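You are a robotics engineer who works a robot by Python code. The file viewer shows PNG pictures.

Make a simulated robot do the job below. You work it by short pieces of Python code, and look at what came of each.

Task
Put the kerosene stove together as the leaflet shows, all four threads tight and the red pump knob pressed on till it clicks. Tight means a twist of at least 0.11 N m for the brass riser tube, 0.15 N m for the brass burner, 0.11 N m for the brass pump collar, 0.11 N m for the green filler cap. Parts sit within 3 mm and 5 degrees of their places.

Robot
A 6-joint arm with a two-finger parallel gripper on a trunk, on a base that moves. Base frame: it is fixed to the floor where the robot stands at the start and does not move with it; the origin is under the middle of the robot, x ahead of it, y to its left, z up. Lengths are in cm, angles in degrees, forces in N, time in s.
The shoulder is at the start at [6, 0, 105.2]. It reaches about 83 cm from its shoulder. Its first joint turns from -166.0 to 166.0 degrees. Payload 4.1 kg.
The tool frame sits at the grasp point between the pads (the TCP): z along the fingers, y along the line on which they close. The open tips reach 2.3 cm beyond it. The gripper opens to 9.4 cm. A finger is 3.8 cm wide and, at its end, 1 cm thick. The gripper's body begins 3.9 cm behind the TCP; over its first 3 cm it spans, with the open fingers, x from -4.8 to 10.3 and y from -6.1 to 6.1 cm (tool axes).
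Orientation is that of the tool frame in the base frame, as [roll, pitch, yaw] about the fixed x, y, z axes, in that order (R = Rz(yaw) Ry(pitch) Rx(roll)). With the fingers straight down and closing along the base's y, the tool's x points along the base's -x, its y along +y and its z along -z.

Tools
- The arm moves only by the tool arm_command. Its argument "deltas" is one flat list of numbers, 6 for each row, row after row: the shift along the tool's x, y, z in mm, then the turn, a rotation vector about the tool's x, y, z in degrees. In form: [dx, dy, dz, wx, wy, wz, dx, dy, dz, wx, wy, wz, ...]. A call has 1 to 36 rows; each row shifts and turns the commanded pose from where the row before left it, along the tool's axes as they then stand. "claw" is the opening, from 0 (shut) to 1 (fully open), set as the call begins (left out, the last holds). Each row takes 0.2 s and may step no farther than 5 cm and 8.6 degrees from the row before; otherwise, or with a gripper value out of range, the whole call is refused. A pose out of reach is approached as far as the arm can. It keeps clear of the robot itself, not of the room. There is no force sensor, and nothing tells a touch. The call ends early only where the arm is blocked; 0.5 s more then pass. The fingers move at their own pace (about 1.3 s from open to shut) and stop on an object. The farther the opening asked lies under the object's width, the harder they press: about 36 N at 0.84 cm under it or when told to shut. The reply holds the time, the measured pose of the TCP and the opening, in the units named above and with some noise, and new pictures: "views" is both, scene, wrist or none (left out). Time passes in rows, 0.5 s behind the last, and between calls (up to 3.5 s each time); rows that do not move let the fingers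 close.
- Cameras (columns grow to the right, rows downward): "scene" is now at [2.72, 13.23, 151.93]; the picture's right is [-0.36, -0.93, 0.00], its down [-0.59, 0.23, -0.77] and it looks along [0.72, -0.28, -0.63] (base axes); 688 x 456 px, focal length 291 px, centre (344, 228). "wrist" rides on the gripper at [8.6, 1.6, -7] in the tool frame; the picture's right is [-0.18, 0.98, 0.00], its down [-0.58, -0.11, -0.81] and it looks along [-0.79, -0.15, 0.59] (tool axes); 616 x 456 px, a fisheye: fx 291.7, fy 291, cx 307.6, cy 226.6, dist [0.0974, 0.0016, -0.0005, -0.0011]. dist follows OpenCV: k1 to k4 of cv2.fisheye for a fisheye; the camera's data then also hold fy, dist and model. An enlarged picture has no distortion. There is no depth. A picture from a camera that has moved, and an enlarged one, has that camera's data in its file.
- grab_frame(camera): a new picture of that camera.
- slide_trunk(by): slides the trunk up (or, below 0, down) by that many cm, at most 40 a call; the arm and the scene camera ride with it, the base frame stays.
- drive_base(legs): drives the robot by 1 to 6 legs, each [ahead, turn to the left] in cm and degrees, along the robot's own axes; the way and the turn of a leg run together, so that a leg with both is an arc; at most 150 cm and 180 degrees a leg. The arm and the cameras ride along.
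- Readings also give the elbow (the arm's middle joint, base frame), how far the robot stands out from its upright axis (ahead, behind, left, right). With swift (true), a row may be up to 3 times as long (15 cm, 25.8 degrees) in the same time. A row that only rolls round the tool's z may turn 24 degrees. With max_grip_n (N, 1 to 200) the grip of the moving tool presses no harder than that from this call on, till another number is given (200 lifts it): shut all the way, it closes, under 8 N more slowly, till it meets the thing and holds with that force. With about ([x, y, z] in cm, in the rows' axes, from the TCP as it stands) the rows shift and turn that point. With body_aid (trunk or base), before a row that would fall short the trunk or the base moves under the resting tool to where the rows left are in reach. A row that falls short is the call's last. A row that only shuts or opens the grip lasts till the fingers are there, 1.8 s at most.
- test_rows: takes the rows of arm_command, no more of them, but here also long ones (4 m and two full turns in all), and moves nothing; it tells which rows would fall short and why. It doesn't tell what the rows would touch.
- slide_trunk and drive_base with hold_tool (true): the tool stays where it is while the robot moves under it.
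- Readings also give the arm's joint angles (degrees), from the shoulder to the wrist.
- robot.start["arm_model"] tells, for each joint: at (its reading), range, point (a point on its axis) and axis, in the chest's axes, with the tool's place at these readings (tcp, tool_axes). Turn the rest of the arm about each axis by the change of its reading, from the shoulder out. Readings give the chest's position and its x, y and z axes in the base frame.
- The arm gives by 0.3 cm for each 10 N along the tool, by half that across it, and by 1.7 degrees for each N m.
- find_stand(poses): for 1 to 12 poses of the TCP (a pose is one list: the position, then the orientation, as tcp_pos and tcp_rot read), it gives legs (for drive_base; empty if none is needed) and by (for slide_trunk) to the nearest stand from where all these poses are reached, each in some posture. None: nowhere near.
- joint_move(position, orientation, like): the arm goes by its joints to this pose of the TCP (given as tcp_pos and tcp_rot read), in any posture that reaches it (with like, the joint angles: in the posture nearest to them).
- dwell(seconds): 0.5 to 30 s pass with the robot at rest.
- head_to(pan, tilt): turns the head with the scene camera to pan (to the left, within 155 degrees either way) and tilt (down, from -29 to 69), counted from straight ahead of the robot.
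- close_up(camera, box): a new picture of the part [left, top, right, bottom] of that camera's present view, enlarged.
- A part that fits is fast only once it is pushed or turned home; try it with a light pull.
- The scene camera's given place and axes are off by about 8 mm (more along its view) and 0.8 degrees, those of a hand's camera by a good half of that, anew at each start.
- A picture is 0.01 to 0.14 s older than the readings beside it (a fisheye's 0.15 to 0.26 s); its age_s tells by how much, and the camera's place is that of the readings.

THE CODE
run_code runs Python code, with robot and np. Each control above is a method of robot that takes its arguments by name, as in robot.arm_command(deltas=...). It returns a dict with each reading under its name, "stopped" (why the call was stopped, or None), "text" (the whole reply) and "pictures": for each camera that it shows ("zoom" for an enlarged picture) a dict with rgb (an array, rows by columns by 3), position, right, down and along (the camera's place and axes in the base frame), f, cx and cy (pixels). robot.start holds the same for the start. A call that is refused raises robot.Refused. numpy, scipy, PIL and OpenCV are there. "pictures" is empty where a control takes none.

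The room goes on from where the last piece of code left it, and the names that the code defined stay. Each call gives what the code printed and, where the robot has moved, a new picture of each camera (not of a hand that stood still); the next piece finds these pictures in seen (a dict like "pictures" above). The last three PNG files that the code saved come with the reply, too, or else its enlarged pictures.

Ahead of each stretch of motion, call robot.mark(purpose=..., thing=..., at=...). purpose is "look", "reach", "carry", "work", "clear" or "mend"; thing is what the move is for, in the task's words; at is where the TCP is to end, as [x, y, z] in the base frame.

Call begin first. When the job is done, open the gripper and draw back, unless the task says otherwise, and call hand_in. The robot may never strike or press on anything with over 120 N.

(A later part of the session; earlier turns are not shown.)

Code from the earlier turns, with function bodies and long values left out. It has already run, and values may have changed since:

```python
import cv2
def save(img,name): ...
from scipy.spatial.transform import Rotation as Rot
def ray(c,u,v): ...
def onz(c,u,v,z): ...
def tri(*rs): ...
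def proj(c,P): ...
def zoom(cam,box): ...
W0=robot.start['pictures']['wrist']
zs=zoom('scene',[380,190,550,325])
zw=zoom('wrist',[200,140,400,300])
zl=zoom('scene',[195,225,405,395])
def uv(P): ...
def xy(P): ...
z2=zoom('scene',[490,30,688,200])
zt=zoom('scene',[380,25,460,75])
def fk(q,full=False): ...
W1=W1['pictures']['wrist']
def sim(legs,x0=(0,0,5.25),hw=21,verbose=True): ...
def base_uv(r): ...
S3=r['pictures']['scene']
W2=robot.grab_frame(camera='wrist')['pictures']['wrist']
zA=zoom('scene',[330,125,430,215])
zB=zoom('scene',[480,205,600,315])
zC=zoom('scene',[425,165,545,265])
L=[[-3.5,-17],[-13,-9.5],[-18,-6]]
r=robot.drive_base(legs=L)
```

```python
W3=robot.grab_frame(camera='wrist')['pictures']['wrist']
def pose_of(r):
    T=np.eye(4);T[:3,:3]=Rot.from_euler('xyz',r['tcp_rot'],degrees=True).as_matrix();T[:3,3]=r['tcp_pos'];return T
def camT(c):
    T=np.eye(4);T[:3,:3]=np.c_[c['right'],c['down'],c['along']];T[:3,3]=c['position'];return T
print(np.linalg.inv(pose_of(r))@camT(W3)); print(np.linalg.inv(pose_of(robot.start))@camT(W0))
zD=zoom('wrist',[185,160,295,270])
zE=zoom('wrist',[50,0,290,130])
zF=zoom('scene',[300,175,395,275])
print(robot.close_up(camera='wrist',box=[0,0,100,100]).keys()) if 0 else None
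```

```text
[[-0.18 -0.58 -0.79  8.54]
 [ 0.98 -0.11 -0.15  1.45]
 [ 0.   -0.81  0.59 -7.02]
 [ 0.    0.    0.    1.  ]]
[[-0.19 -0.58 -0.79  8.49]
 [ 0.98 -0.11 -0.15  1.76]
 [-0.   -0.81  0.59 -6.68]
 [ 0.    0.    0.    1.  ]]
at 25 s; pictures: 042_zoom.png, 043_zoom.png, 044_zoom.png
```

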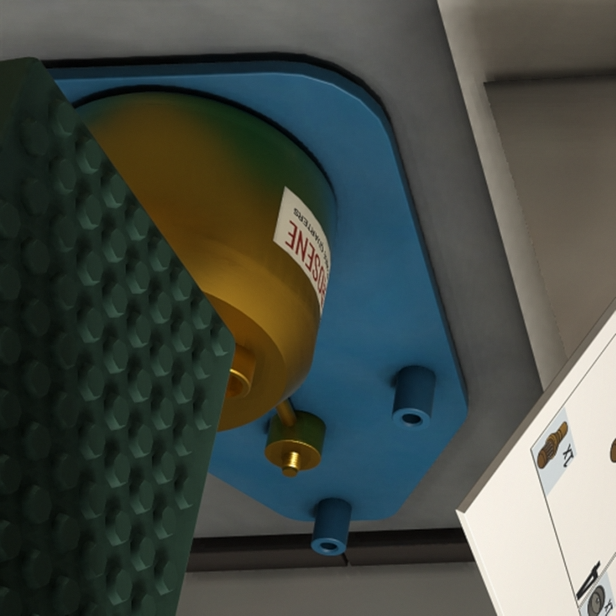

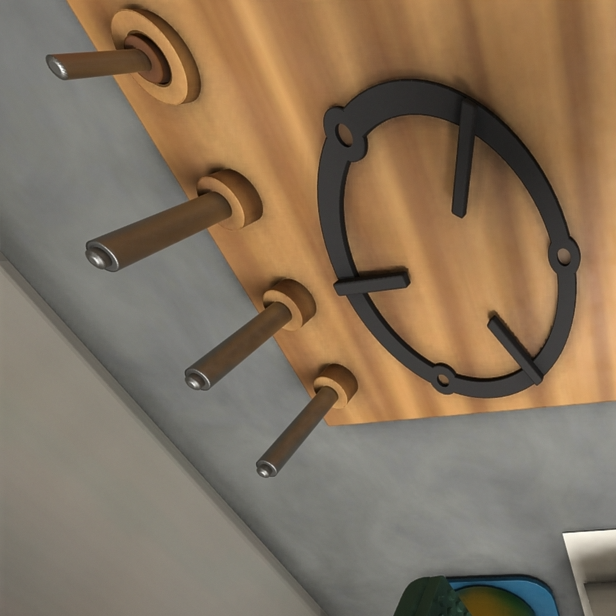

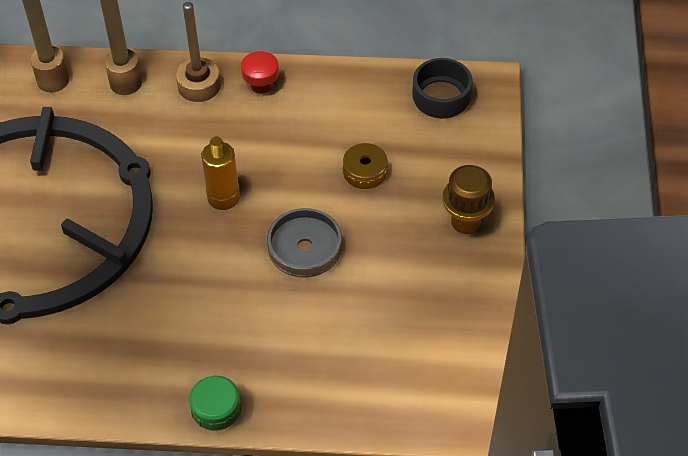

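```python
np.set_printoptions(precision=3)
for i in range(4):
    g=robot.grab_frame(camera='wrist');c=g['pictures']['wrist'];print(list(g.keys()) if i==0 else '',c['position'],c['right'],c['along'],c['age_s'])
for c in (W0,zw,W1,W2,W3,zD): print(c['position'],c['right'],c['down'],c['along'])
print(r['tcp_pos'],r['tcp_rot'])
t=robot.test_rows(deltas=[0,0,0,0,0,0]);print(t)
```

```text
['stopped', 'text', 'taken', 'pictures'] [ 38.71 -48.49 126.58] [-0.984  0.178 -0.001] [ 0.144  0.794 -0.59 ] 0.223
 [ 38.71 -48.49 126.58] [-0.984  0.178 -0.001] [ 0.144  0.794 -0.59 ] 0.223
 [ 38.71 -48.49 126.58] [-0.984  0.178 -0.001] [ 0.144  0.794 -0.59 ] 0.223
 [ 38.71 -48.49 126.58] [-0.984  0.178 -0.001] [ 0.144  0.794 -0.59 ] 0.223
[  7.45 -34.07 115.74] [0.185 0.983 0.   ] [ 0.581 -0.109  0.806] [ 0.792 -0.149 -0.592]
[  7.45 -34.07 115.74] [0.185 0.983 0.   ] [ 0.581 -0.109  0.806] [ 0.792 -0.149 -0.592]
[  7.47 -34.27 126.51] [0.184 0.983 0.   ] [ 0.58  -0.109  0.807] [ 0.793 -0.148 -0.591]
[ 25.74  -0.55 126.64] [-0.936 -0.352 -0.001] [-0.209  0.555  0.805] [-0.283  0.753 -0.593]
[ 38.71 -48.49 126.58] [-0.984  0.178 -0.001] [0.104 0.581 0.807] [ 0.144  0.794 -0.59 ]
[ 38.71 -48.49 126.58] [-0.984  0.178 -0.001] [0.104 0.581 0.807] [ 0.144  0.794 -0.59 ]
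[40.1, -39.94, 119.56] [180.0, 0.0, -89.6]
{'stopped': None, 'text': 'every row is in reach', 'every row is in reach': '', 'pictures': {}}
at 25 s; pictures: scene, wrist
```

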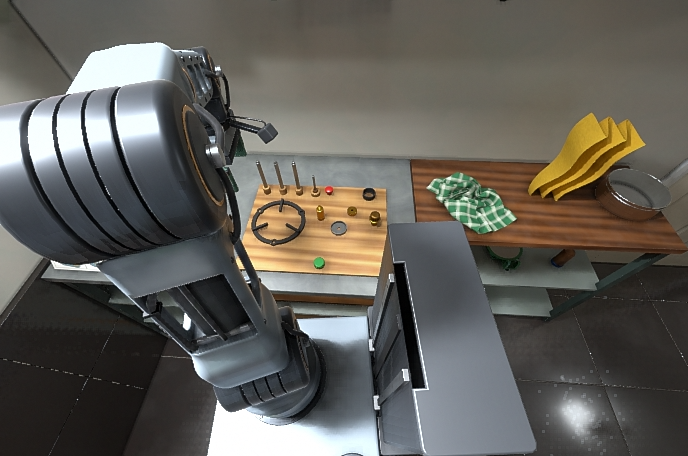

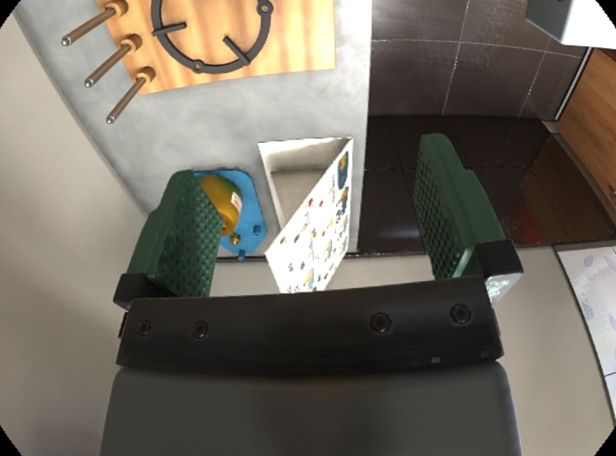

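```python
from scipy.optimize import least_squares
import copy
def mkT(p):
    T=np.eye(4);T[:3,:3]=Rot.from_rotvec(np.radians(p[3:6])).as_matrix();T[:3,3]=p[:3];return T
def withT(c,T):
    d=dict(c);d['position']=T[:3,3];d['right']=T[:3,0];d['down']=T[:3,1];d['along']=T[:3,2];return d
def orth(T):
    T=T.copy();U,_,V=np.linalg.svd(T[:3,:3]);T[:3,:3]=U@V;return T
OBS=[]  # (station, kind, cam, name, u, v, sigma)
def add(st,cam,pts,s=1.5):
    for n,p in pts.items(): OBS.append((st,cam,n,p[0],p[1],s))
add('S0',zs,dict(l1=(156,65),l2=(210,55),l3=(264,45),rod=(303,81),riser=(385,157),knob=(327,119),hN=(309,308),hL=(173,232),hR=(301,202),bFL=(91,163),bFR=(459,88),bNL=(254,432),collar=(440,158),cup=(450,219)))
add('S0',zl,dict(pump=(391,4),sF=(280,74),lTR=(557,22)))
add('S1',z2,dict(l1=(310,48),l2=(375,51),l3=(441,54),rod=(456,113),riser=(495,218),knob=(450,168),hN=(326,336),hL=(234,233),hR=(375,240),bFL=(186,148),bFR=(620,171),bNL=(220,418),collar=(548,238),cup=(517,299)))
add('S1',zt,dict(pump=(371,167)))
add('S3',zA,dict(pump=(331,85),sF=(194,108),lTR=(352,213)))
add('S3',zB,dict(rod=(238,42),riser=(222,186),knob=(264,121),hR=(101,164),bFR=(551,236),collar=(352,265),cup=(257,319)))
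add('S3',zC,dict(l1=(249,57),l2=(336,93),l3=(427,131),bFL=(160,146)))
add('S4',zF,dict(rod=(188,6),riser=(216,141),knob=(260,66),hR=(134,170),hN=(7,304),bFR=(520,63),collar=(365,161),cup=(305,244)))
add('W0',zw,dict(rod=(247,519),riser=(178,423),knob=(194,446),hN=(371,245),hL=(482,353),hR=(284,364),bFL=(514,431),bNL=(563,97),cup=(86,320)))
add('W3',zE,dict(rod=(57,67),l3=(96,257),l2=(196,381),l1=(264,470),hR=(344,134),hN=(564,256),hL=(443,379),bFL=(327,424)))
add('W3',zD,dict(lTR=(457,511)))
add('W1',W1,dict(l1=(354,267),l2=(330,269),l3=(305,270),hN=(319.5,158.5),bNL=(374,112.5),bFL=(365,229)),0.7)
def BA(OBS,pri={},verbose=True,x0=None):
    sts=sorted({o[0] for o in OBS});names=sorted({o[2] for o in OBS})
    P0=[]
    for n in names:
        rs=[ray(o[1],o[3],o[4]) for o in OBS if o[2]==n]
        P0.append(tri(*rs)[0] if len({o[0] for o in OBS if o[2]==n})>1 else rs[0][0]+rs[0][1]*30)
    ns=len(sts)
    grp={}
    for o in OBS: grp.setdefault((o[0],id(o[1])),[]).append(o)
    G=[(sts.index(k[0]),k[0][0]=='W',v[0][1],orth(camT(v[0][1])),[names.index(o[2]) for o in v],np.array([[o[3],o[4]] for o in v],float),np.array([o[5] for o in v])) for k,v in grp.items()]
    def f(x,det=False):
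        dS,dW=mkT(x[:6]),mkT(x[6:12]);N=x[12:12+6*ns].reshape(-1,6);P=x[12+6*ns:].reshape(-1,3)
        res=[x[:3]/0.8,x[3:6]/0.6,x[6:9]/0.4,x[9:12]/0.35,(N/np.array([.11,.11,.11,.1,.1,.1])).ravel()];D=[]
        for si,w,c,T,idx,UV,s in G:
            e=proj(withT(c,T@mkT(N[si])@(dW if w else dS)),P[idx])-UV
            res.append((e/s[:,None]).ravel());D.append((sts[si],[names[i] for i in idx],e))
        return D if det else np.concatenate(res)
    x=np.r_[np.zeros(12+6*ns),np.ravel(P0)]
    s=least_squares(f,x,loss='soft_l1',f_scale=2.0);x=s.x
    C=np.linalg.inv(s.jac.T@s.jac);sd=np.sqrt(np.diag(C))
    P=dict(zip(names,x[12+6*ns:].reshape(-1,3)));N=dict(zip(sts,x[12:12+6*ns].reshape(-1,6)))
    if verbose:
        print('dS',x[:6],sd[:6]);print('dW',x[6:12],sd[6:12])
        for k in N: print(k,N[k])
        for i,n in enumerate(names): print(n,uv(P[n]),sd[12+6*ns+3*i:15+6*ns+3*i])
        for st,nn,e in f(x,True):
            for a,b in zip(nn,e):
                if np.hypot(*b)>3: print('  res',st,a,b)
    return dict(dS=x[:6],dW=x[6:12],P=P,N=N)
B=BA(OBS)
```

```text
dS [-0.24   0.089 -0.005 -0.01  -0.821  0.708] [0.358 0.323 0.321 0.183 0.205 0.163]
dW [ 0.02  -0.097 -0.304 -0.182 -0.279 -0.215] [0.208 0.293 0.243 0.181 0.236 0.18 ]
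S0 [-0.04   0.027  0.    -0.039 -0.035  0.059]
S1 [ 0.036 -0.006 -0.004  0.015  0.016 -0.014]
S3 [-0.003 -0.023  0.003  0.025  0.004 -0.013]
S4 [ 0.002  0.004  0.    -0.001 -0.005 -0.013]
W0 [-0.035 -0.025 -0.012  0.028 -0.034 -0.018]
W1 [ 0.03   0.067 -0.024 -0.049  0.012 -0.008]
W3 [ 0.006 -0.047  0.014  0.005  0.001  0.009]
bFL [ 76.463 -24.162  79.148] [0.26  0.222 0.444]
bFR [ 76.278 -72.109  78.95 ] [0.339 0.291 0.51 ]
bNL [ 40.883 -24.007  78.662] [0.196 0.146 0.405]
collar [ 64.476 -59.98   80.4  ] [0.26  0.237 0.46 ]
cup [ 57.133 -55.783  79.418] [0.224 0.219 0.44 ]
hL [ 63.143 -27.448  79.961] [0.207 0.192 0.414]
hN [ 50.368 -34.923  80.086] [0.169 0.167 0.396]
hR [ 63.202 -42.205  79.974] [0.202 0.197 0.422]
knob [ 72.913 -51.162  81.314] [0.27  0.236 0.45 ]
l1 [ 72.5   -28.125  94.304] [0.219 0.21  0.392]
l2 [ 72.417 -34.082  94.346] [0.221 0.208 0.394]
l3 [ 72.503 -40.144  94.308] [0.23  0.208 0.4  ]
lTR [ 52.579  -9.064 104.701] [0.167 0.211 0.361]
pump [72.855  3.286 94.066] [0.314 0.226 0.432]
riser [ 61.43  -49.281  85.824] [0.221 0.208 0.418]
rod [ 72.454 -46.129  88.313] [0.239 0.215 0.424]
sF [77.601 17.743 82.407] [0.524 0.294 0.58 ]
  res W1 bFL [-1.005 -3.207]
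at 25 s; pictures: none, as the robot has not moved
```

```python
from scipy.spatial.transform import Slerp
def Tp(u,v,z,az,tilt=0):
    T=np.eye(4);T[:3,:3]=Rot.from_euler('z',az-5.25,degrees=True).as_matrix()@Rot.from_euler('x',180,degrees=True).as_matrix()@Rot.from_euler('y',tilt,degrees=True).as_matrix();T[:3,3]=xy([u,v,z]);return T
def desc(T):
    p=uv(T[:3,3]);az=np.degrees(np.arctan2(T[1,0],T[0,0]))+5.25;zz=uv(T[:3,2])
    return np.r_[p,az,np.degrees(zz[:2])]
TC=pose_of(r)
def rows_for(T0,wps,step=4.0,rstep=8.0,ease=True,nmin=2,rnd=0):
    Ts=[T0]+list(wps)
    seg=[max(np.linalg.norm(b[:3,3]-a[:3,3])/step,np.degrees(Rot.from_matrix(a[:3,:3].T@b[:3,:3]).magnitude())/rstep,1e-6) for a,b in zip(Ts,Ts[1:])]
    S=np.r_[0,np.cumsum(seg)];L=S[-1]
    n=max(nmin,int(np.ceil(L+(1.6 if ease else 0))))
    w=np.ones(n)
    if ease and n>=4: w[0]=.55;w[-1]=.3;w[-2]=.7
    elif ease and n>=2: w[-1]=.5
    s=np.cumsum(w)/w.sum()*L
    sl=Slerp(S,Rot.from_matrix([t[:3,:3] for t in Ts]));PP=np.array([t[:3,3] for t in Ts])
    pos=np.array([[np.interp(min(x,L),S,PP[:,k]) for k in range(3)] for x in s])
    for _ in range(rnd):
        ext=np.vstack([PP[0],pos]);pos[:-1]=0.25*ext[:-2]+0.5*ext[1:-1]+0.25*ext[2:]
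    rows=[];Tq=T0
    for x,p in zip(s,pos):
        T=np.eye(4);T[:3,:3]=sl(min(x,L)).as_matrix();T[:3,3]=p
        D=np.linalg.inv(Tq)@T;rows.append(np.r_[D[:3,3]*10,np.degrees(Rot.from_matrix(D[:3,:3]).as_rotvec())]);Tq=T
    return np.array(rows)
LOG=[];LAST=r
def send(rows,claw=None,quiet=False,**kw):
    global TC,LAST
    rows=np.array(rows,float).reshape(-1,6)
    for i in range(0,len(rows),36):
        ch=rows[i:i+36];a=dict(kw)
        if claw is not None: a['claw']=float(claw)
        r=robot.arm_command(deltas=[round(float(x),4) for x in ch.ravel()],**a)
        ab=np.eye(4);ab[:3,3]=kw.get('about',[0,0,0])
        for w in ch: TC=TC@ab@mkT(np.r_[w[:3]/10,w[3:]])@np.linalg.inv(ab)
        LAST=r
        if r['stopped']: print('STOPPED',r['text']);break
    M=pose_of(r);LOG.append((TC.copy(),r))
    d=desc(M)-desc(TC);d[3]=(d[3]+180)%360-180
    if not quiet: print('t',r['time_s'],'cmd',desc(TC),'meas-cmd',d,'open',r['opening'],'q',r['joint angles'],'trunk',r['trunk travel left (down, up)'][1])
    ex=[l for l in r['text'].split('\n') if not any(l.startswith(k) for k in ('time_s','tcp_','opening','joint a','elbow','trunk tr','robot x','stands','chest','head'))]
    if ex and not r['stopped']: print(ex)
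    return r
def go(*wps,claw=None,step=4.0,rstep=8.0,rnd=0,nmin=2,**kw):
    rows=rows_for(TC,wps,step,rstep,rnd=rnd,nmin=nmin)
    t=robot.test_rows(deltas=[float(x) for x in rows[:36].ravel()])
    if 'every row is in reach' not in t['text']: print('NOT MOVED:',t['text']);raise RuntimeError('reach')
    return send(rows,claw,**kw)
def mark(p,thing,T): robot.mark(purpose=p,thing=thing,at=[round(float(x),1) for x in (T[:3,3] if np.ndim(T)==2 else T)])
WS={}
def snap(name):
    c=robot.grab_frame(camera='wrist')['pictures']['wrist'];WS[name]=dict(cam=c,TC=TC.copy(),r=LAST);return c
def corr(c): return withT(c,orth(camT(c))@mkT(B['dW'] if abs(c['along'][2])>0 and c['position'][2]<145 else B['dS']))
def zoom_at(P,half,cam='wrist',c=None,asp=1):
    c=c or robot.grab_frame(camera=cam)['pictures'][cam]
    p=proj(corr(c),xy(P))[0];W,H=(616,456) if cam=='wrist' else (688,456)
    x0=np.clip(p[0]-half*asp,0,W-2*half*asp);y0=np.clip(p[1]-half,0,H-2*half)
    return zoom(cam,[x0,y0,x0+2*half*asp,y0+2*half])
print(desc(TC))
T1=Tp(60,-49.5,98,-118)
mark('reach','brass riser tube',Tp(61.4,-49.3,85,-165))
go(T1)
W4=snap('W4')
z4a=zoom_at([61.4,-49.3,82],50,c=W4);z4b=zoom_at([72.5,-44,84],80,c=W4);z4c=zoom_at([59,-35,80],90,c=W4)
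```

```text
[ 43.586 -36.103 119.56  -84.35   -0.     -0.   ]
t 27.6 cmd [  60.   -49.5   98.  -118.    -0.     0. ] meas-cmd [ 0.131 -0.106  0.01   0.15  -0.047 -0.088] open 9.41 q [95.7, 43.3, 0.0, 89.7, -0.1, 46.8, -62.1] trunk 0.1
["joints allow a turn about the tool's z of: [230.0, -110.0]"]
at 28 s; pictures: scene, wrist, 054_zoom.png, 055_zoom.png, 056_zoom.png
```

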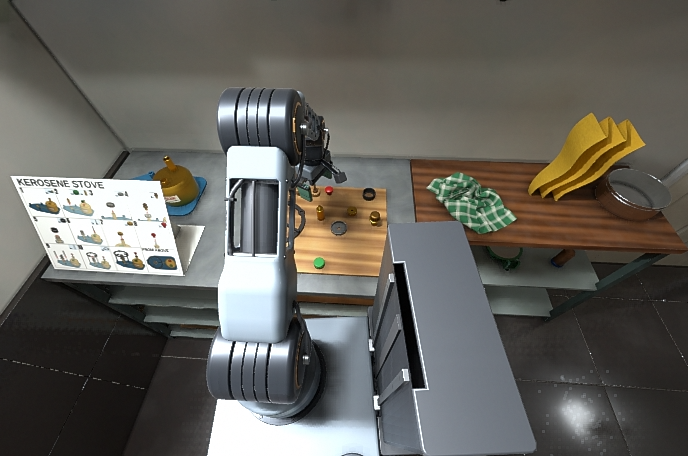

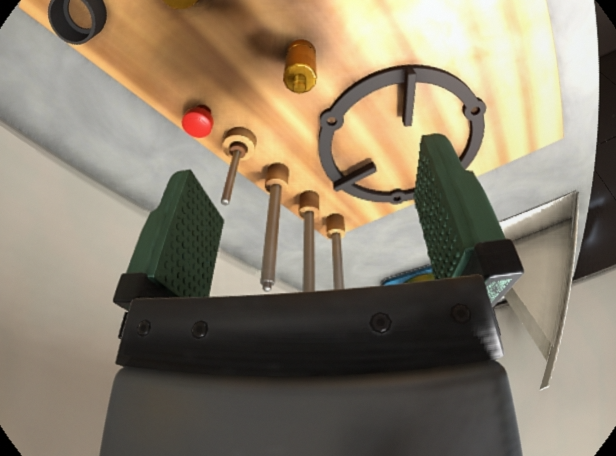

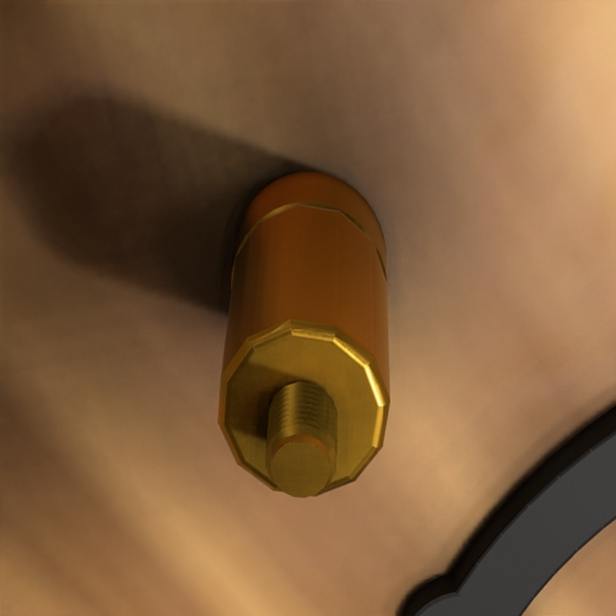

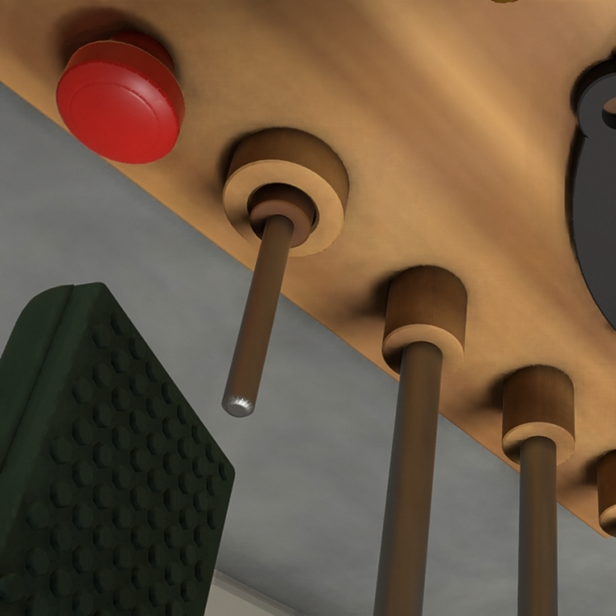

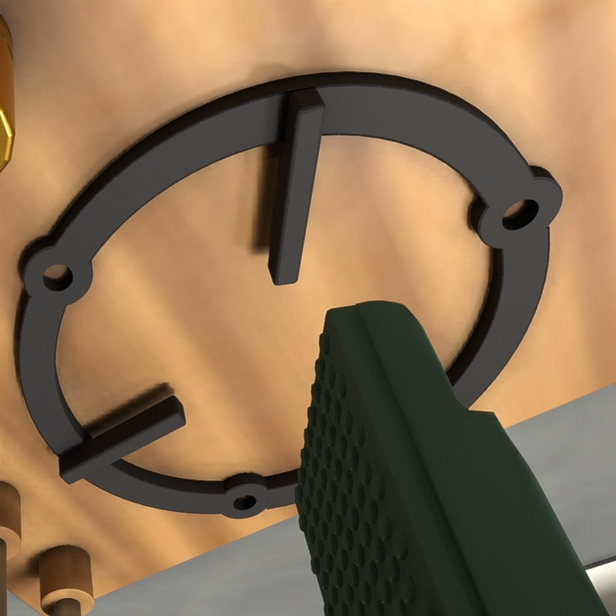

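```python
add('W4',z4a,dict(riser=(299,469)))
add('W4',z4b,dict(rod=(237,406)))
add('W4',z4c,dict(hR=(58,277),hN=(520,215),hL=(245,502)))
add('W4',W4,dict(l3=(267,288),bNL=(563.5,137)),0.7)
B=BA(OBS,verbose=False);print(B['dW'],{k:uv(B['P'][k]) for k in ('riser','rod','l3','hN')})
zfL=zoom('wrist',[140,155,250,265]);zfR=zoom('wrist',[390,120,500,230]);z4d=zoom('wrist',[30,0,130,100])
```

```text
[ 0.166 -0.183 -0.305 -0.233 -0.509 -0.203] {'riser': array([ 61.321, -49.357,  85.971]), 'rod': array([ 72.433, -46.256,  88.391]), 'l3': array([ 72.421, -40.273,  94.408]), 'hN': array([ 50.409, -35.026,  80.082])}
at 28 s; pictures: 058_zoom.png, 059_zoom.png, 060_zoom.png
```

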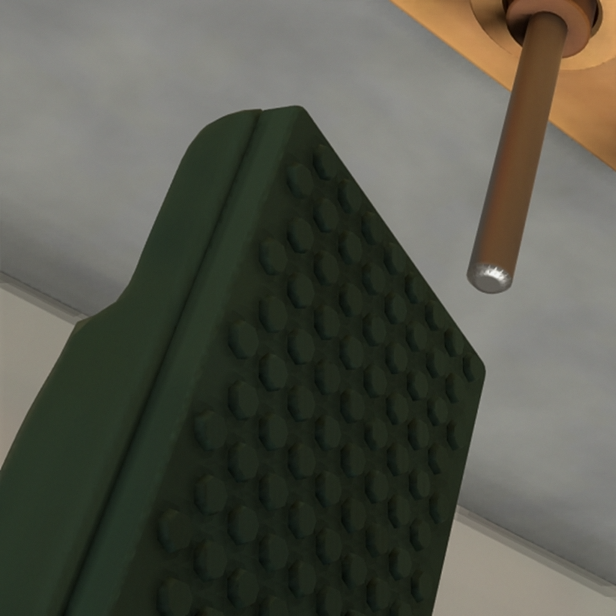

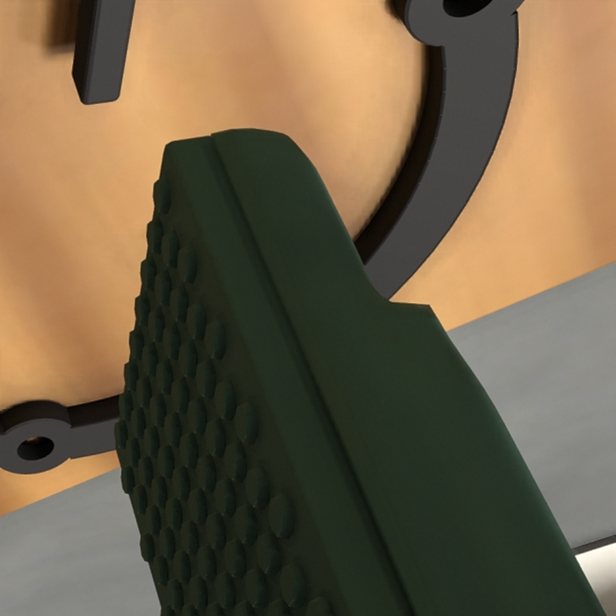

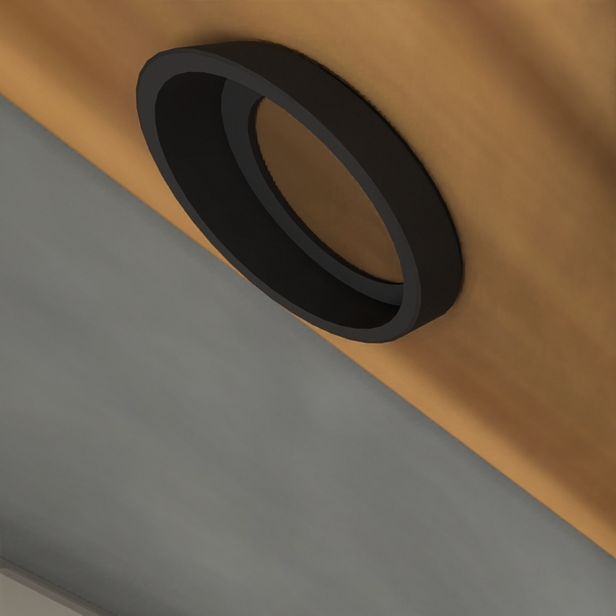

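```python
MOUNT=orth(np.linalg.inv(TC)@camT(W4));print(MOUNT)
for rr,c in ((robot.start,W0),(r,W3),(LAST,W4)): 
    M=orth(np.linalg.inv(pose_of(rr))@camT(c));print(M[:3,3],np.degrees(Rot.from_matrix(MOUNT[:3,:3].T@M[:3,:3]).as_rotvec()))
MOUNT[:3,3]=[8.58,1.58,-6.98]
def toolcam(c,M=None): return withT(c,(MOUNT@mkT(B['dW'])) if M is None else M)
def onplane(c,u,v,k,val):
    p,d=ray(c,u,v);return p+d*(val-p[k])/d[k]
for M in (MOUNT,None):
    for c,p,y in ((zfL,(304,105),-4.75),(zfL,(486,368),-4.75),(zfR,(167,141),4.75),(zfR,(118,425),4.75),(zfL,(432,615),-4.75),(zfL,(130,615),-4.75),(zfR,(345,615),4.75)):
        print(onplane(toolcam(c,M),*p,1,y))
    print(toolcam(c,M)['position'])
```

```text
[[-0.183 -0.58  -0.794  8.497]
 [ 0.983 -0.105 -0.149  1.292]
 [ 0.003 -0.808  0.59  -7.   ]
 [ 0.     0.     0.     1.   ]]
[ 8.489  1.765 -6.675] [ 0.04  -0.045  0.292]
[ 8.54  1.45 -7.02] [ 0.047 -0.043  0.16 ]
[ 8.473  1.48  -6.975] [-0.098 -0.111  0.103]
[ 1.573 -4.75   1.88 ]
[-2.067 -4.75   1.878]
[1.34  4.75  2.247]
[-2.137  4.75   2.224]
[-2.071 -4.75  -0.955]
[ 1.476 -4.75  -2.768]
[ 1.204  4.75  -2.412]
[ 8.58  1.58 -6.98]
[ 1.776 -4.75   1.932]
[-1.899 -4.75   1.895]
[1.882 4.75  1.891]
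[-1.53   4.75   1.911]
[-1.936 -4.75  -0.957]
[ 1.643 -4.75  -2.772]
[ 1.854  4.75  -2.657]
[ 8.898  1.808 -7.011]
at 28 s; pictures: none, as the robot has not moved
```

```python
go(Tp(61.32,-49.36,89.5,-170),claw=0.55)
W5=snap('W5')
z5a=zoom_at([61.32,-49.36,83],75,c=W5);z5b=zoom_at([72.5,-49,82],75,c=W5)
```

```text
t 29.7 cmd [  61.32  -49.36   89.5  -170.     -0.      0.  ] meas-cmd [-0.051 -0.061 -0.02  -0.15  -0.099 -0.017] open 5.21 q [95.4, 55.5, 0.0, 84.3, 0.0, 40.3, -9.7] trunk 0.1
["joints allow a turn about the tool's z of: [180.0, -160.0]"]
at 30 s; pictures: scene, wrist, 064_zoom.png, 065_zoom.png
```

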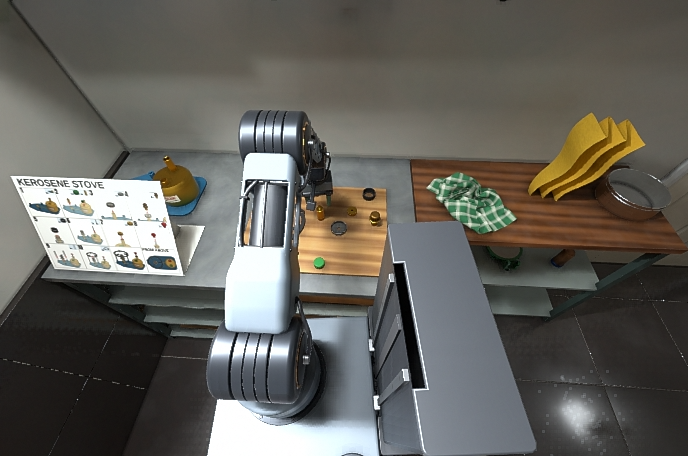

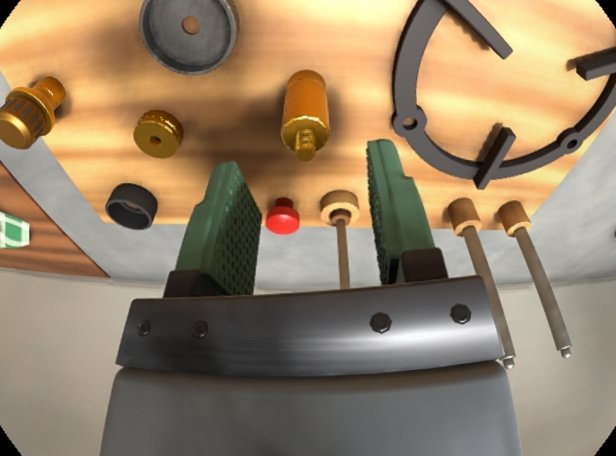

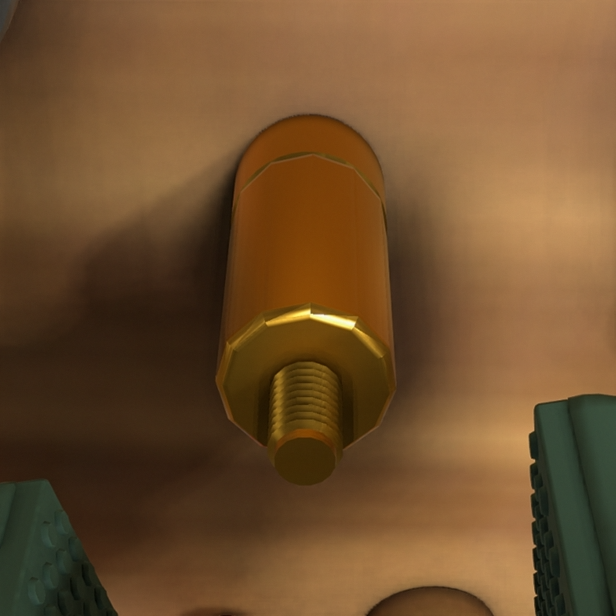

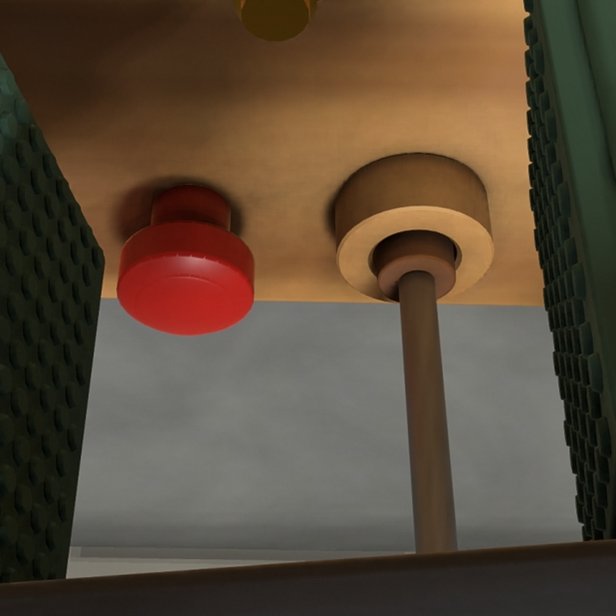

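```python
z5c=zoom('wrist',[120,0,250,165]);z5d=zoom('wrist',[380,60,600,200]);z5e=zoom('wrist',[485,310,595,400])
```

```text
at 30 s; pictures: 067_zoom.png, 068_zoom.png, 069_zoom.png
```

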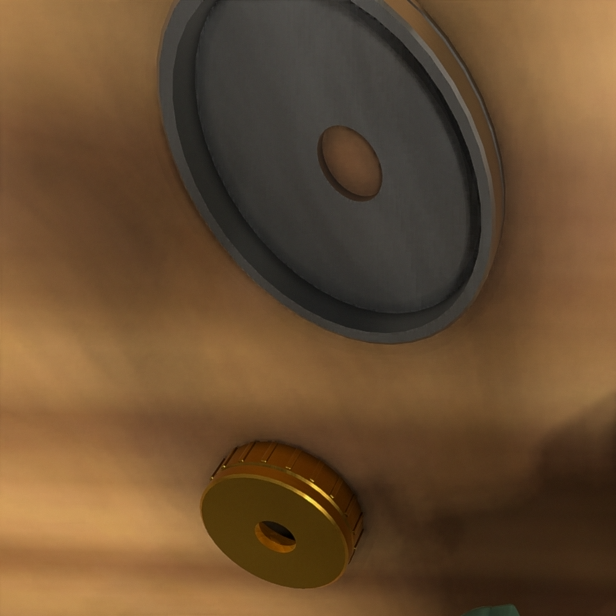

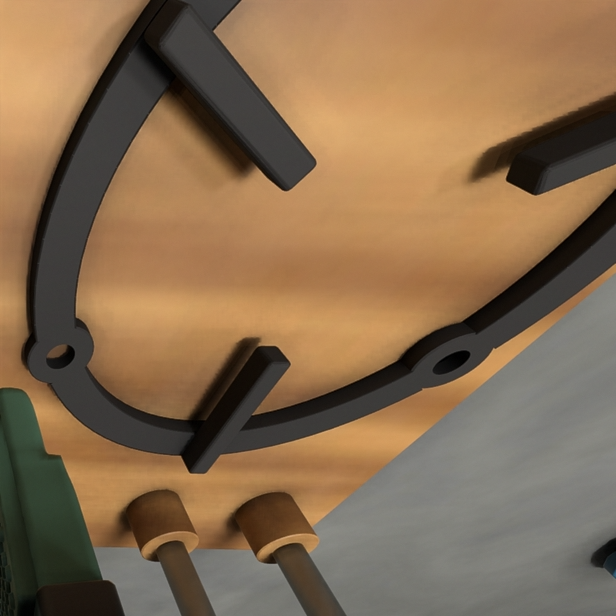

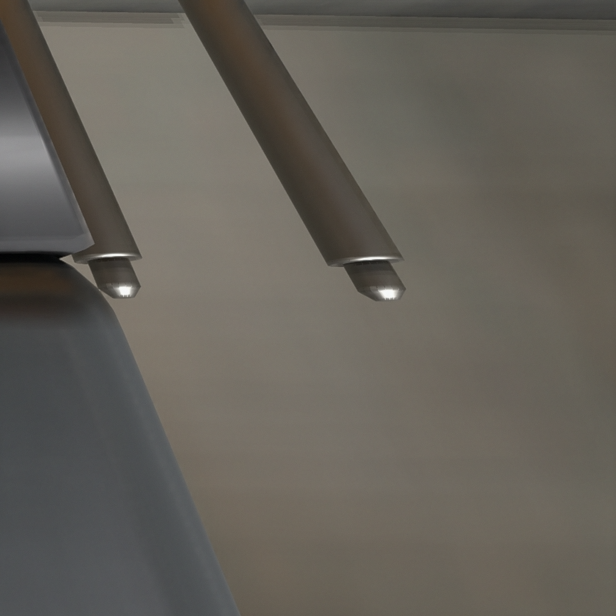

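```python
z5f=zoom('wrist',[0,60,100,160]);z5g=zoom('wrist',[85,160,185,250]);z5h=zoom('wrist',[205,125,405,250])
```

```text
at 30 s; pictures: 070_zoom.png, 071_zoom.png, 072_zoom.png
```

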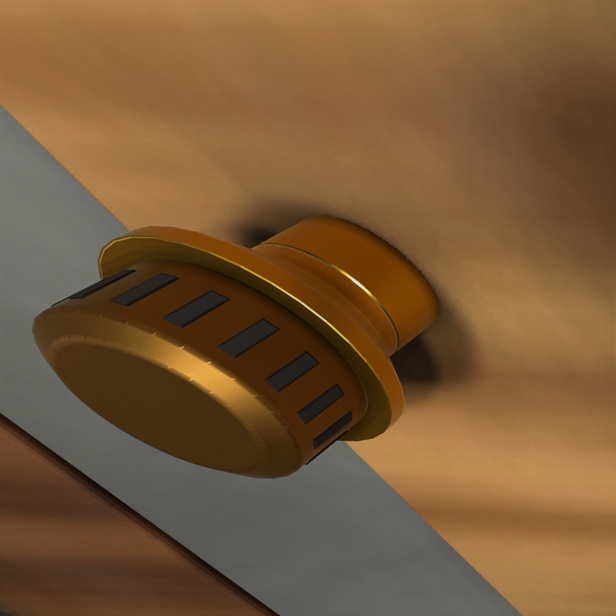

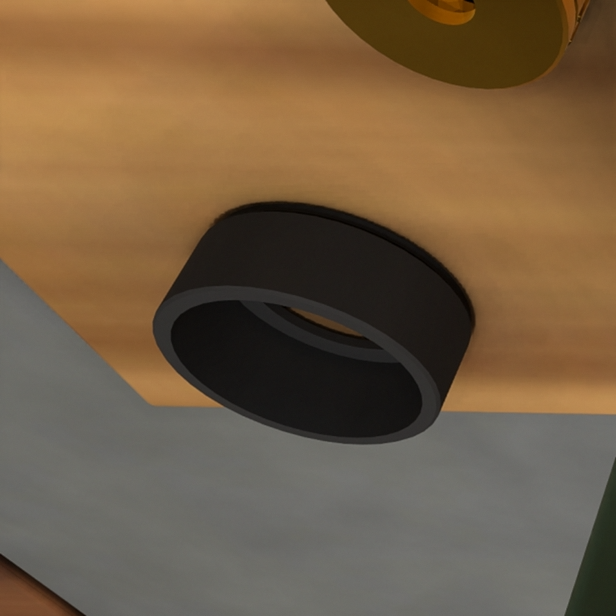

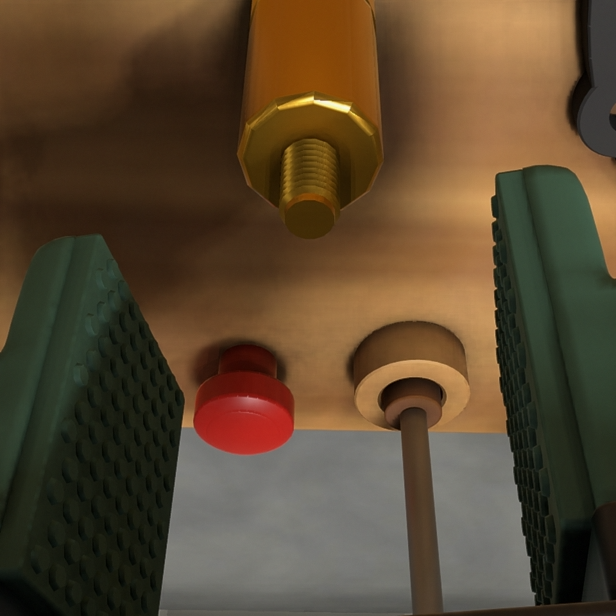

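```python
add('W5',z5a,dict(riser=(304,460)));add('W5',z5h,dict(riser=(309,218)))
add('W5',z5b,dict(knob=(186,302),rodh=(416,255)))
add('W4',z4b,dict(knob=(115,114),rodh=(284,208)))
add('W5',z5c,dict(cup=(350,163),collar=(276,537)))
add('W5',z5d,dict(hR=(60,357),hL=(451,363)))
add('W5',z5e,dict(l1=(389,298),l2=(125,296)),2.5)
add('W5',z5g,dict(bFR=(150,406)),2.5)
OBS[:]=[o for o in OBS if not (o[2]=='knob' and o[0][0]=='S') and not(o[0]=='W1' and o[2]=='bFL')]
FING=[(zfL,(304,105),1,-1,9.41),(zfL,(486,368),-1,-1,9.41),(zfR,(167,141),1,1,9.41),(z5h,(102,234),1,-1,5.21),(z5h,(184,396),-1,-1,5.21),(z5h,(496,173),1,1,5.21)]
MOUNT=mkT(np.zeros(6))@MOUNT
Ms=[orth(np.linalg.inv(pose_of(rr))@camT(c)) for rr,c in ((robot.start,W0),(r,W3),(WS['W4']['r'],W4),(WS['W5']['r'],W5))]+[orth(np.linalg.inv(WS[k]['TC'])@camT(WS[k]['cam'])) for k in WS]
MOUNT[:3,:3]=Rot.from_matrix([m[:3,:3] for m in Ms]).mean().as_matrix()
def avgT(Ts,w):
    T=np.eye(4);w=np.array(w,float)/np.sum(w);T[:3,3]=w@np.array([t[:3,3] for t in Ts]);T[:3,:3]=Rot.from_matrix([t[:3,:3] for t in Ts]).mean(w).as_matrix();return T
def prior(st,c):
    T=orth(camT(c))
    if st in WS:
        w=WS[st];return avgT([T,pose_of(w['r'])@MOUNT,w['TC']@MOUNT],[1,1,2]),0.55
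    return T,1.0
def BA(OBS,verbose=True,show=None):
    sts=sorted({o[0] for o in OBS});names=sorted({o[2] for o in OBS})
    P0=[]
    for n in names:
        rs=[ray(o[1],o[3],o[4]) for o in OBS if o[2]==n]
        P0.append(B['P'][n] if n in B['P'] else tri(*rs)[0] if len({o[0] for o in OBS if o[2]==n})>1 else rs[0][0]+rs[0][1]*30)
    ns=len(sts);grp={}
    for o in OBS: grp.setdefault((o[0],id(o[1])),[]).append(o)
    PR={k[0]:prior(k[0],v[0][1]) for k,v in grp.items()}
    G=[(sts.index(k[0]),k[0][0]=='W',v[0][1],PR[k[0]][0],[names.index(o[2]) for o in v],np.array([[o[3],o[4]] for o in v],float),np.array([o[5] for o in v])) for k,v in grp.items()]
    SG=np.array([np.array([.11,.11,.11,.1,.1,.1])*PR[s][1] for s in sts]);P0=np.array(P0)
    def f(x,det=False):
        dS,dW=mkT(x[:6]),mkT(x[6:12]);N=x[15:15+6*ns].reshape(-1,6);P=x[15+6*ns:].reshape(-1,3);fw,fe,fz=x[12:15]
        res=[x[:3]/0.8,x[3:6]/0.6,x[6:9]/0.4,x[9:12]/0.35,(N/SG).ravel(),[(fw-1.85)/.1,(fe-.05)/.1,(fz-2.1)/.2],((P-P0)/50).ravel()];D=[]
        NT=[mkT(n) for n in N]
        for si,w,c,T,idx,UV,s in G:
            e=proj(withT(c,T@NT[si]@(dW if w else dS)),P[idx])-UV
            res.append((e/s[:,None]).ravel());D.append((sts[si],[names[i] for i in idx],e))
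        for c,p,sx,sy,op in FING:
            e=proj(withT(c,MOUNT@dW),[sx*fw,sy*(op/2+fe),fz])-p;res.append(e.ravel()/2.5);D.append(('F',[str((sx,sy,op))],e))
        return D if det else np.concatenate(res)
    x=np.r_[B['dS'],B['dW'],1.85,.05,2.0,np.ravel([B['N'].get(s,np.zeros(6)) for s in sts]),np.ravel(P0)]
    s=least_squares(f,x,loss='soft_l1',f_scale=2.0,max_nfev=25);x=s.x
    C=np.linalg.inv(s.jac.T@s.jac);sd=np.sqrt(np.diag(C))
    P=dict(zip(names,x[15+6*ns:].reshape(-1,3)));N=dict(zip(sts,x[15:15+6*ns].reshape(-1,6)))
    if verbose:
        print('dS',x[:6],sd[:6]);print('dW',x[6:12],sd[6:12],'fing',x[12:15],'mount',(MOUNT@mkT(x[6:12]))[:3,3])
        for k in N:
            if k in WS: print(k,N[k])
        for i,n in enumerate(names):
            if show is None or n in show: print(n,uv(P[n]),sd[15+6*ns+3*i:18+6*ns+3*i])
        for st,nn,e in f(x,True):
            for a,b in zip(nn,e):
                if np.hypot(*b)>3: print('  res',st,a,b)
    CP={s:PR[s][0]@mkT(N[s])@mkT(x[6:12] if s[0]=='W' else x[:6]) for s in sts}
    return dict(dS=x[:6],dW=x[6:12],P=P,N=N,CP=CP)
B=BA(OBS)
def best(st,c):
    if st in B['CP']: return withT(c,B['CP'][st])
    return withT(c,prior(st,c)[0]@mkT(B['dW'] if st[0]=='W' else B['dS']))
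def circ(C,r,n=90): 
    a=np.linspace(0,2*np.pi,n);return np.array(C)+r*np.c_[np.cos(a),np.sin(a),0*a]
def draw(c,circs,name='a.png',base=True,gam=0.7,dots=False):
    im=np.ascontiguousarray((255*(c['rgb']/255.)**gam).astype('uint8'))
    for C,r in circs:
        p=proj(c,circ(xy(C) if base else C,r,72))
        for q in p[:-1]: cv2.circle(im,(int(round(q[0]*16)),int(round(q[1]*16))),12,(0,255,255),-1,cv2.LINE_AA,4)
    if name: save(im,name)
    return im
def fitc(c,pts,z):
    P=np.array([onz(c,*p,z)[:2] for p in pts]);A=np.c_[2*P,np.ones(len(P))];s=np.linalg.lstsq(A,(P**2).sum(1),rcond=None)[0]
    r=np.sqrt(s[2]+s[0]**2+s[1]**2);return np.r_[s[:2],z],r,np.std(np.linalg.norm(P-s[:2],axis=1))
R=uv(B['P']['riser'])
draw(best('W5',z5a),[(R,0.3),(R-[0,0,.1],0.4),(R-[0,0,1.3],0.4),(R-[0,0,1.4],1.1),(R-[0,0,6.9],1.1)]);
```

```text
dS [-0.59   0.179  0.044  0.07  -0.543  1.061] [0.292 0.274 0.259 0.159 0.169 0.137]
dW [ 0.138 -0.271 -0.364 -0.265 -0.493 -0.195] [0.031 0.144 0.136 0.119 0.122 0.113] fing [1.862 0.084 2.034] mount [ 9.     1.799 -6.976]
W4 [-0.031 -0.054  0.063  0.016 -0.101  0.039]
W5 [ 0.033  0.044 -0.052 -0.003  0.573 -0.57 ]
bFL [ 76.412 -24.516  79.121] [0.198 0.119 0.264]
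bFR [ 75.371 -72.244  79.385] [0.206 0.16  0.265]
bNL [ 40.557 -24.141  78.942] [0.121 0.094 0.229]
collar [ 63.871 -60.124  80.641] [0.148 0.128 0.257]
cup [ 56.565 -55.726  79.7  ] [0.097 0.09  0.233]
hL [ 63.215 -27.72   79.921] [0.107 0.1   0.213]
hN [ 50.269 -35.097  80.05 ] [0.086 0.078 0.206]
hR [ 63.024 -42.432  80.034] [0.094 0.076 0.214]
knob [ 72.638 -51.473  81.702] [0.163 0.083 0.24 ]
l1 [ 72.485 -28.474  94.348] [0.118 0.103 0.206]
l2 [ 72.336 -34.428  94.395] [0.118 0.093 0.203]
l3 [ 72.24  -40.446  94.408] [0.118 0.087 0.204]
lTR [ 52.655  -9.223 104.638] [0.119 0.147 0.219]
pump [73.107  3.005 93.99 ] [0.263 0.15  0.29 ]
riser [ 61.2   -49.386  85.761] [0.082 0.059 0.202]
rod [ 72.218 -46.413  88.396] [0.12  0.08  0.208]
rodh [ 72.308 -46.391  80.639] [0.184 0.093 0.256]
sF [77.945 17.412 82.429] [0.474 0.244 0.467]
  res S1 riser [-3.731 -0.236]
  res S1 bNL [3.602 0.145]
  res W4 hL [-5.605 -0.222]
  res W5 l1 [ 1.944 -2.988]
  res W5 l2 [ 2.609 -2.608]
at 30 s; pictures: a.png
```

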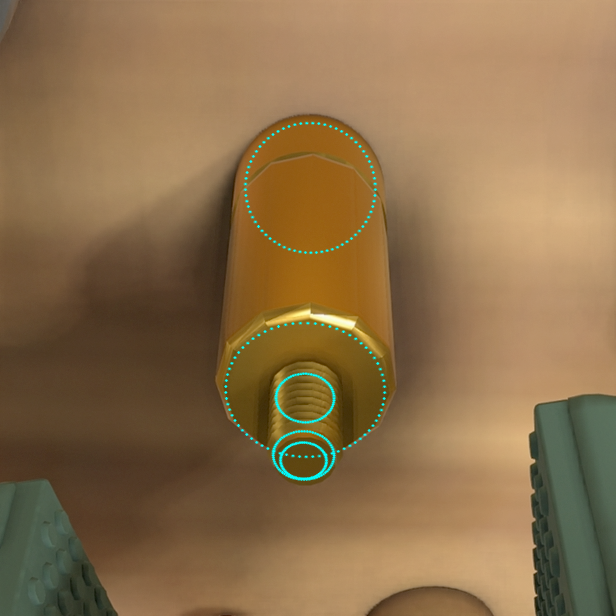

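```python
W5b=robot.grab_frame(camera='wrist')['pictures']['wrist']
def flow(a,b,mask=None):
    ga,gb=[cv2.cvtColor(x,cv2.COLOR_RGB2GRAY) for x in (a,b)]
    p=cv2.goodFeaturesToTrack(ga,60,0.05,12,mask=mask);q,st,er=cv2.calcOpticalFlowPyrLK(ga,gb,p,None,winSize=(21,21))
    return p[:,0],(q-p)[:,0]
m=np.zeros((456,616),'uint8');m[:130]=255
p,d=flow(W5['rgb'],W5b['rgb'],m);print(np.median(d,0),np.abs(d).max(0),W5['position'],W5b['position'],W5['right'],W5b['right'])
for c in (z5a,z5c,z5h,z4a,z4c): print(c['position'],c['right'],c['along'],c['f'],c['cx'],c['cy'],c['age_s'])
zz=zoom_at([61.32,-49.36,83],75,c=W5)
p,d=flow(z5a['rgb'],zz['rgb']);print(np.median(d,0),zz['cx'],zz['cy'])
print(W4['position'],W4['right'],W4['along'])
```

```text
[-0.003  0.003] [0.084 0.114] [ 47.93 -53.8   96.53] [ 47.93 -53.8   96.53] [ 0.103  0.995 -0.   ] [ 0.103  0.995 -0.   ]
[ 47.93 -53.8   96.53] [ 0.103  0.995 -0.   ] [ 0.801 -0.083 -0.593] 1046.1 313.4 721.0 0.236
[ 47.93 -53.8   96.53] [ 0.103  0.995 -0.   ] [ 0.801 -0.083 -0.593] 750.9 704.8 777.8 0.236
[ 47.93 -53.8   96.53] [ 0.103  0.995 -0.   ] [ 0.801 -0.083 -0.593] 847.4 316.4 429.7 0.236
[ 49.48 -61.18 105.  ] [-0.722  0.692 -0.003] [ 0.56   0.582 -0.59 ] 1389.9 342.0 1164.1 0.215
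[ 49.48 -61.18 105.  ] [-0.722  0.692 -0.003] [ 0.56   0.582 -0.59 ] 816.8 -12.9 581.7 0.215
[-0.806 -6.843] 312.1 714.8
[ 49.48 -61.18 105.  ] [-0.722  0.692 -0.003] [ 0.56   0.582 -0.59 ]
at 30 s; pictures: 074_zoom.png
```

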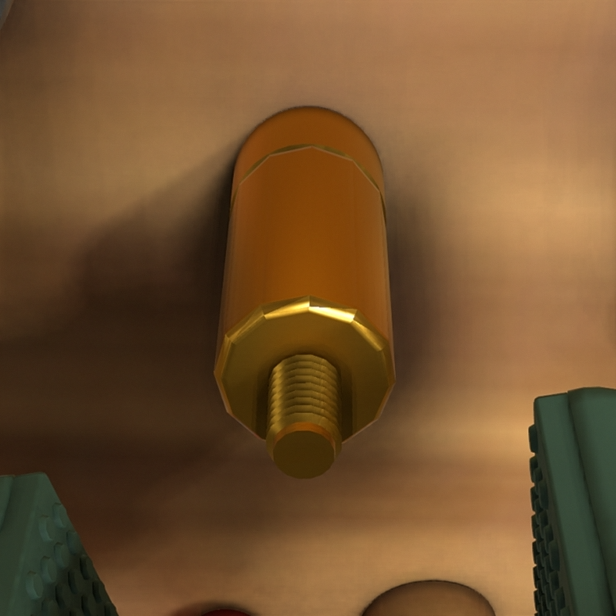

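```python
rr=robot.dwell(seconds=0.5);print(rr['text'])
W5c=robot.grab_frame(camera='wrist')['pictures']['wrist']
p,d=flow(W5['rgb'],W5c['rgb'],m);print(np.median(d,0),np.abs(d).max(0),W5c['position'],W5c['right'],W5c['age_s']);print(np.c_[p,d][:12])
```

```text
time_s: 30.2
tcp_pos: [56.51, -54.83, 89.53]
tcp_rot: [-180.0, 0.0, -175.3]
opening: 5.21
joint angles: [95.4, 55.4, 0.0, 84.3, 0.0, 40.2, -9.8]
elbow: [32.18, -52.53, 130.64]
trunk travel left (down, up): [-58.9, 0.1]
robot x, y, heading: [4.54, -56.43, 90.5]
stands out: [25.6, 25.9, 26.8, 57.0]
chest position: [4.49, -56.14, 115.99]
chest axes: [[-0.0061, 1.0, 0.0001], [-1.0, -0.0061, 0.0001], [0.0001, -0.0001, 1.0]]
head pan, tilt: [-92.1, 55.1]
[ 0.922 -0.136] [20.458 55.288] [ 47.93 -53.82  96.57] [ 0.101  0.995 -0.   ] 0.214
[[165.    121.      0.526   5.563]
 [574.     69.      5.208  -6.515]
 [489.     48.      3.386  -3.967]
 [503.     58.      3.42   -4.318]
 [585.     79.      5.895  -6.076]
 [614.     27.    -10.282 -14.453]
 [ 52.     95.      0.324   8.673]
 [318.    120.     -0.162   2.443]
 [607.     75.      6.356  -6.365]
 [415.    120.      3.374  -0.981]
 [512.     50.      3.798  -4.749]
 [501.    123.      5.195  -3.75 ]]
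at 30 s; pictures: scene, wrist
```

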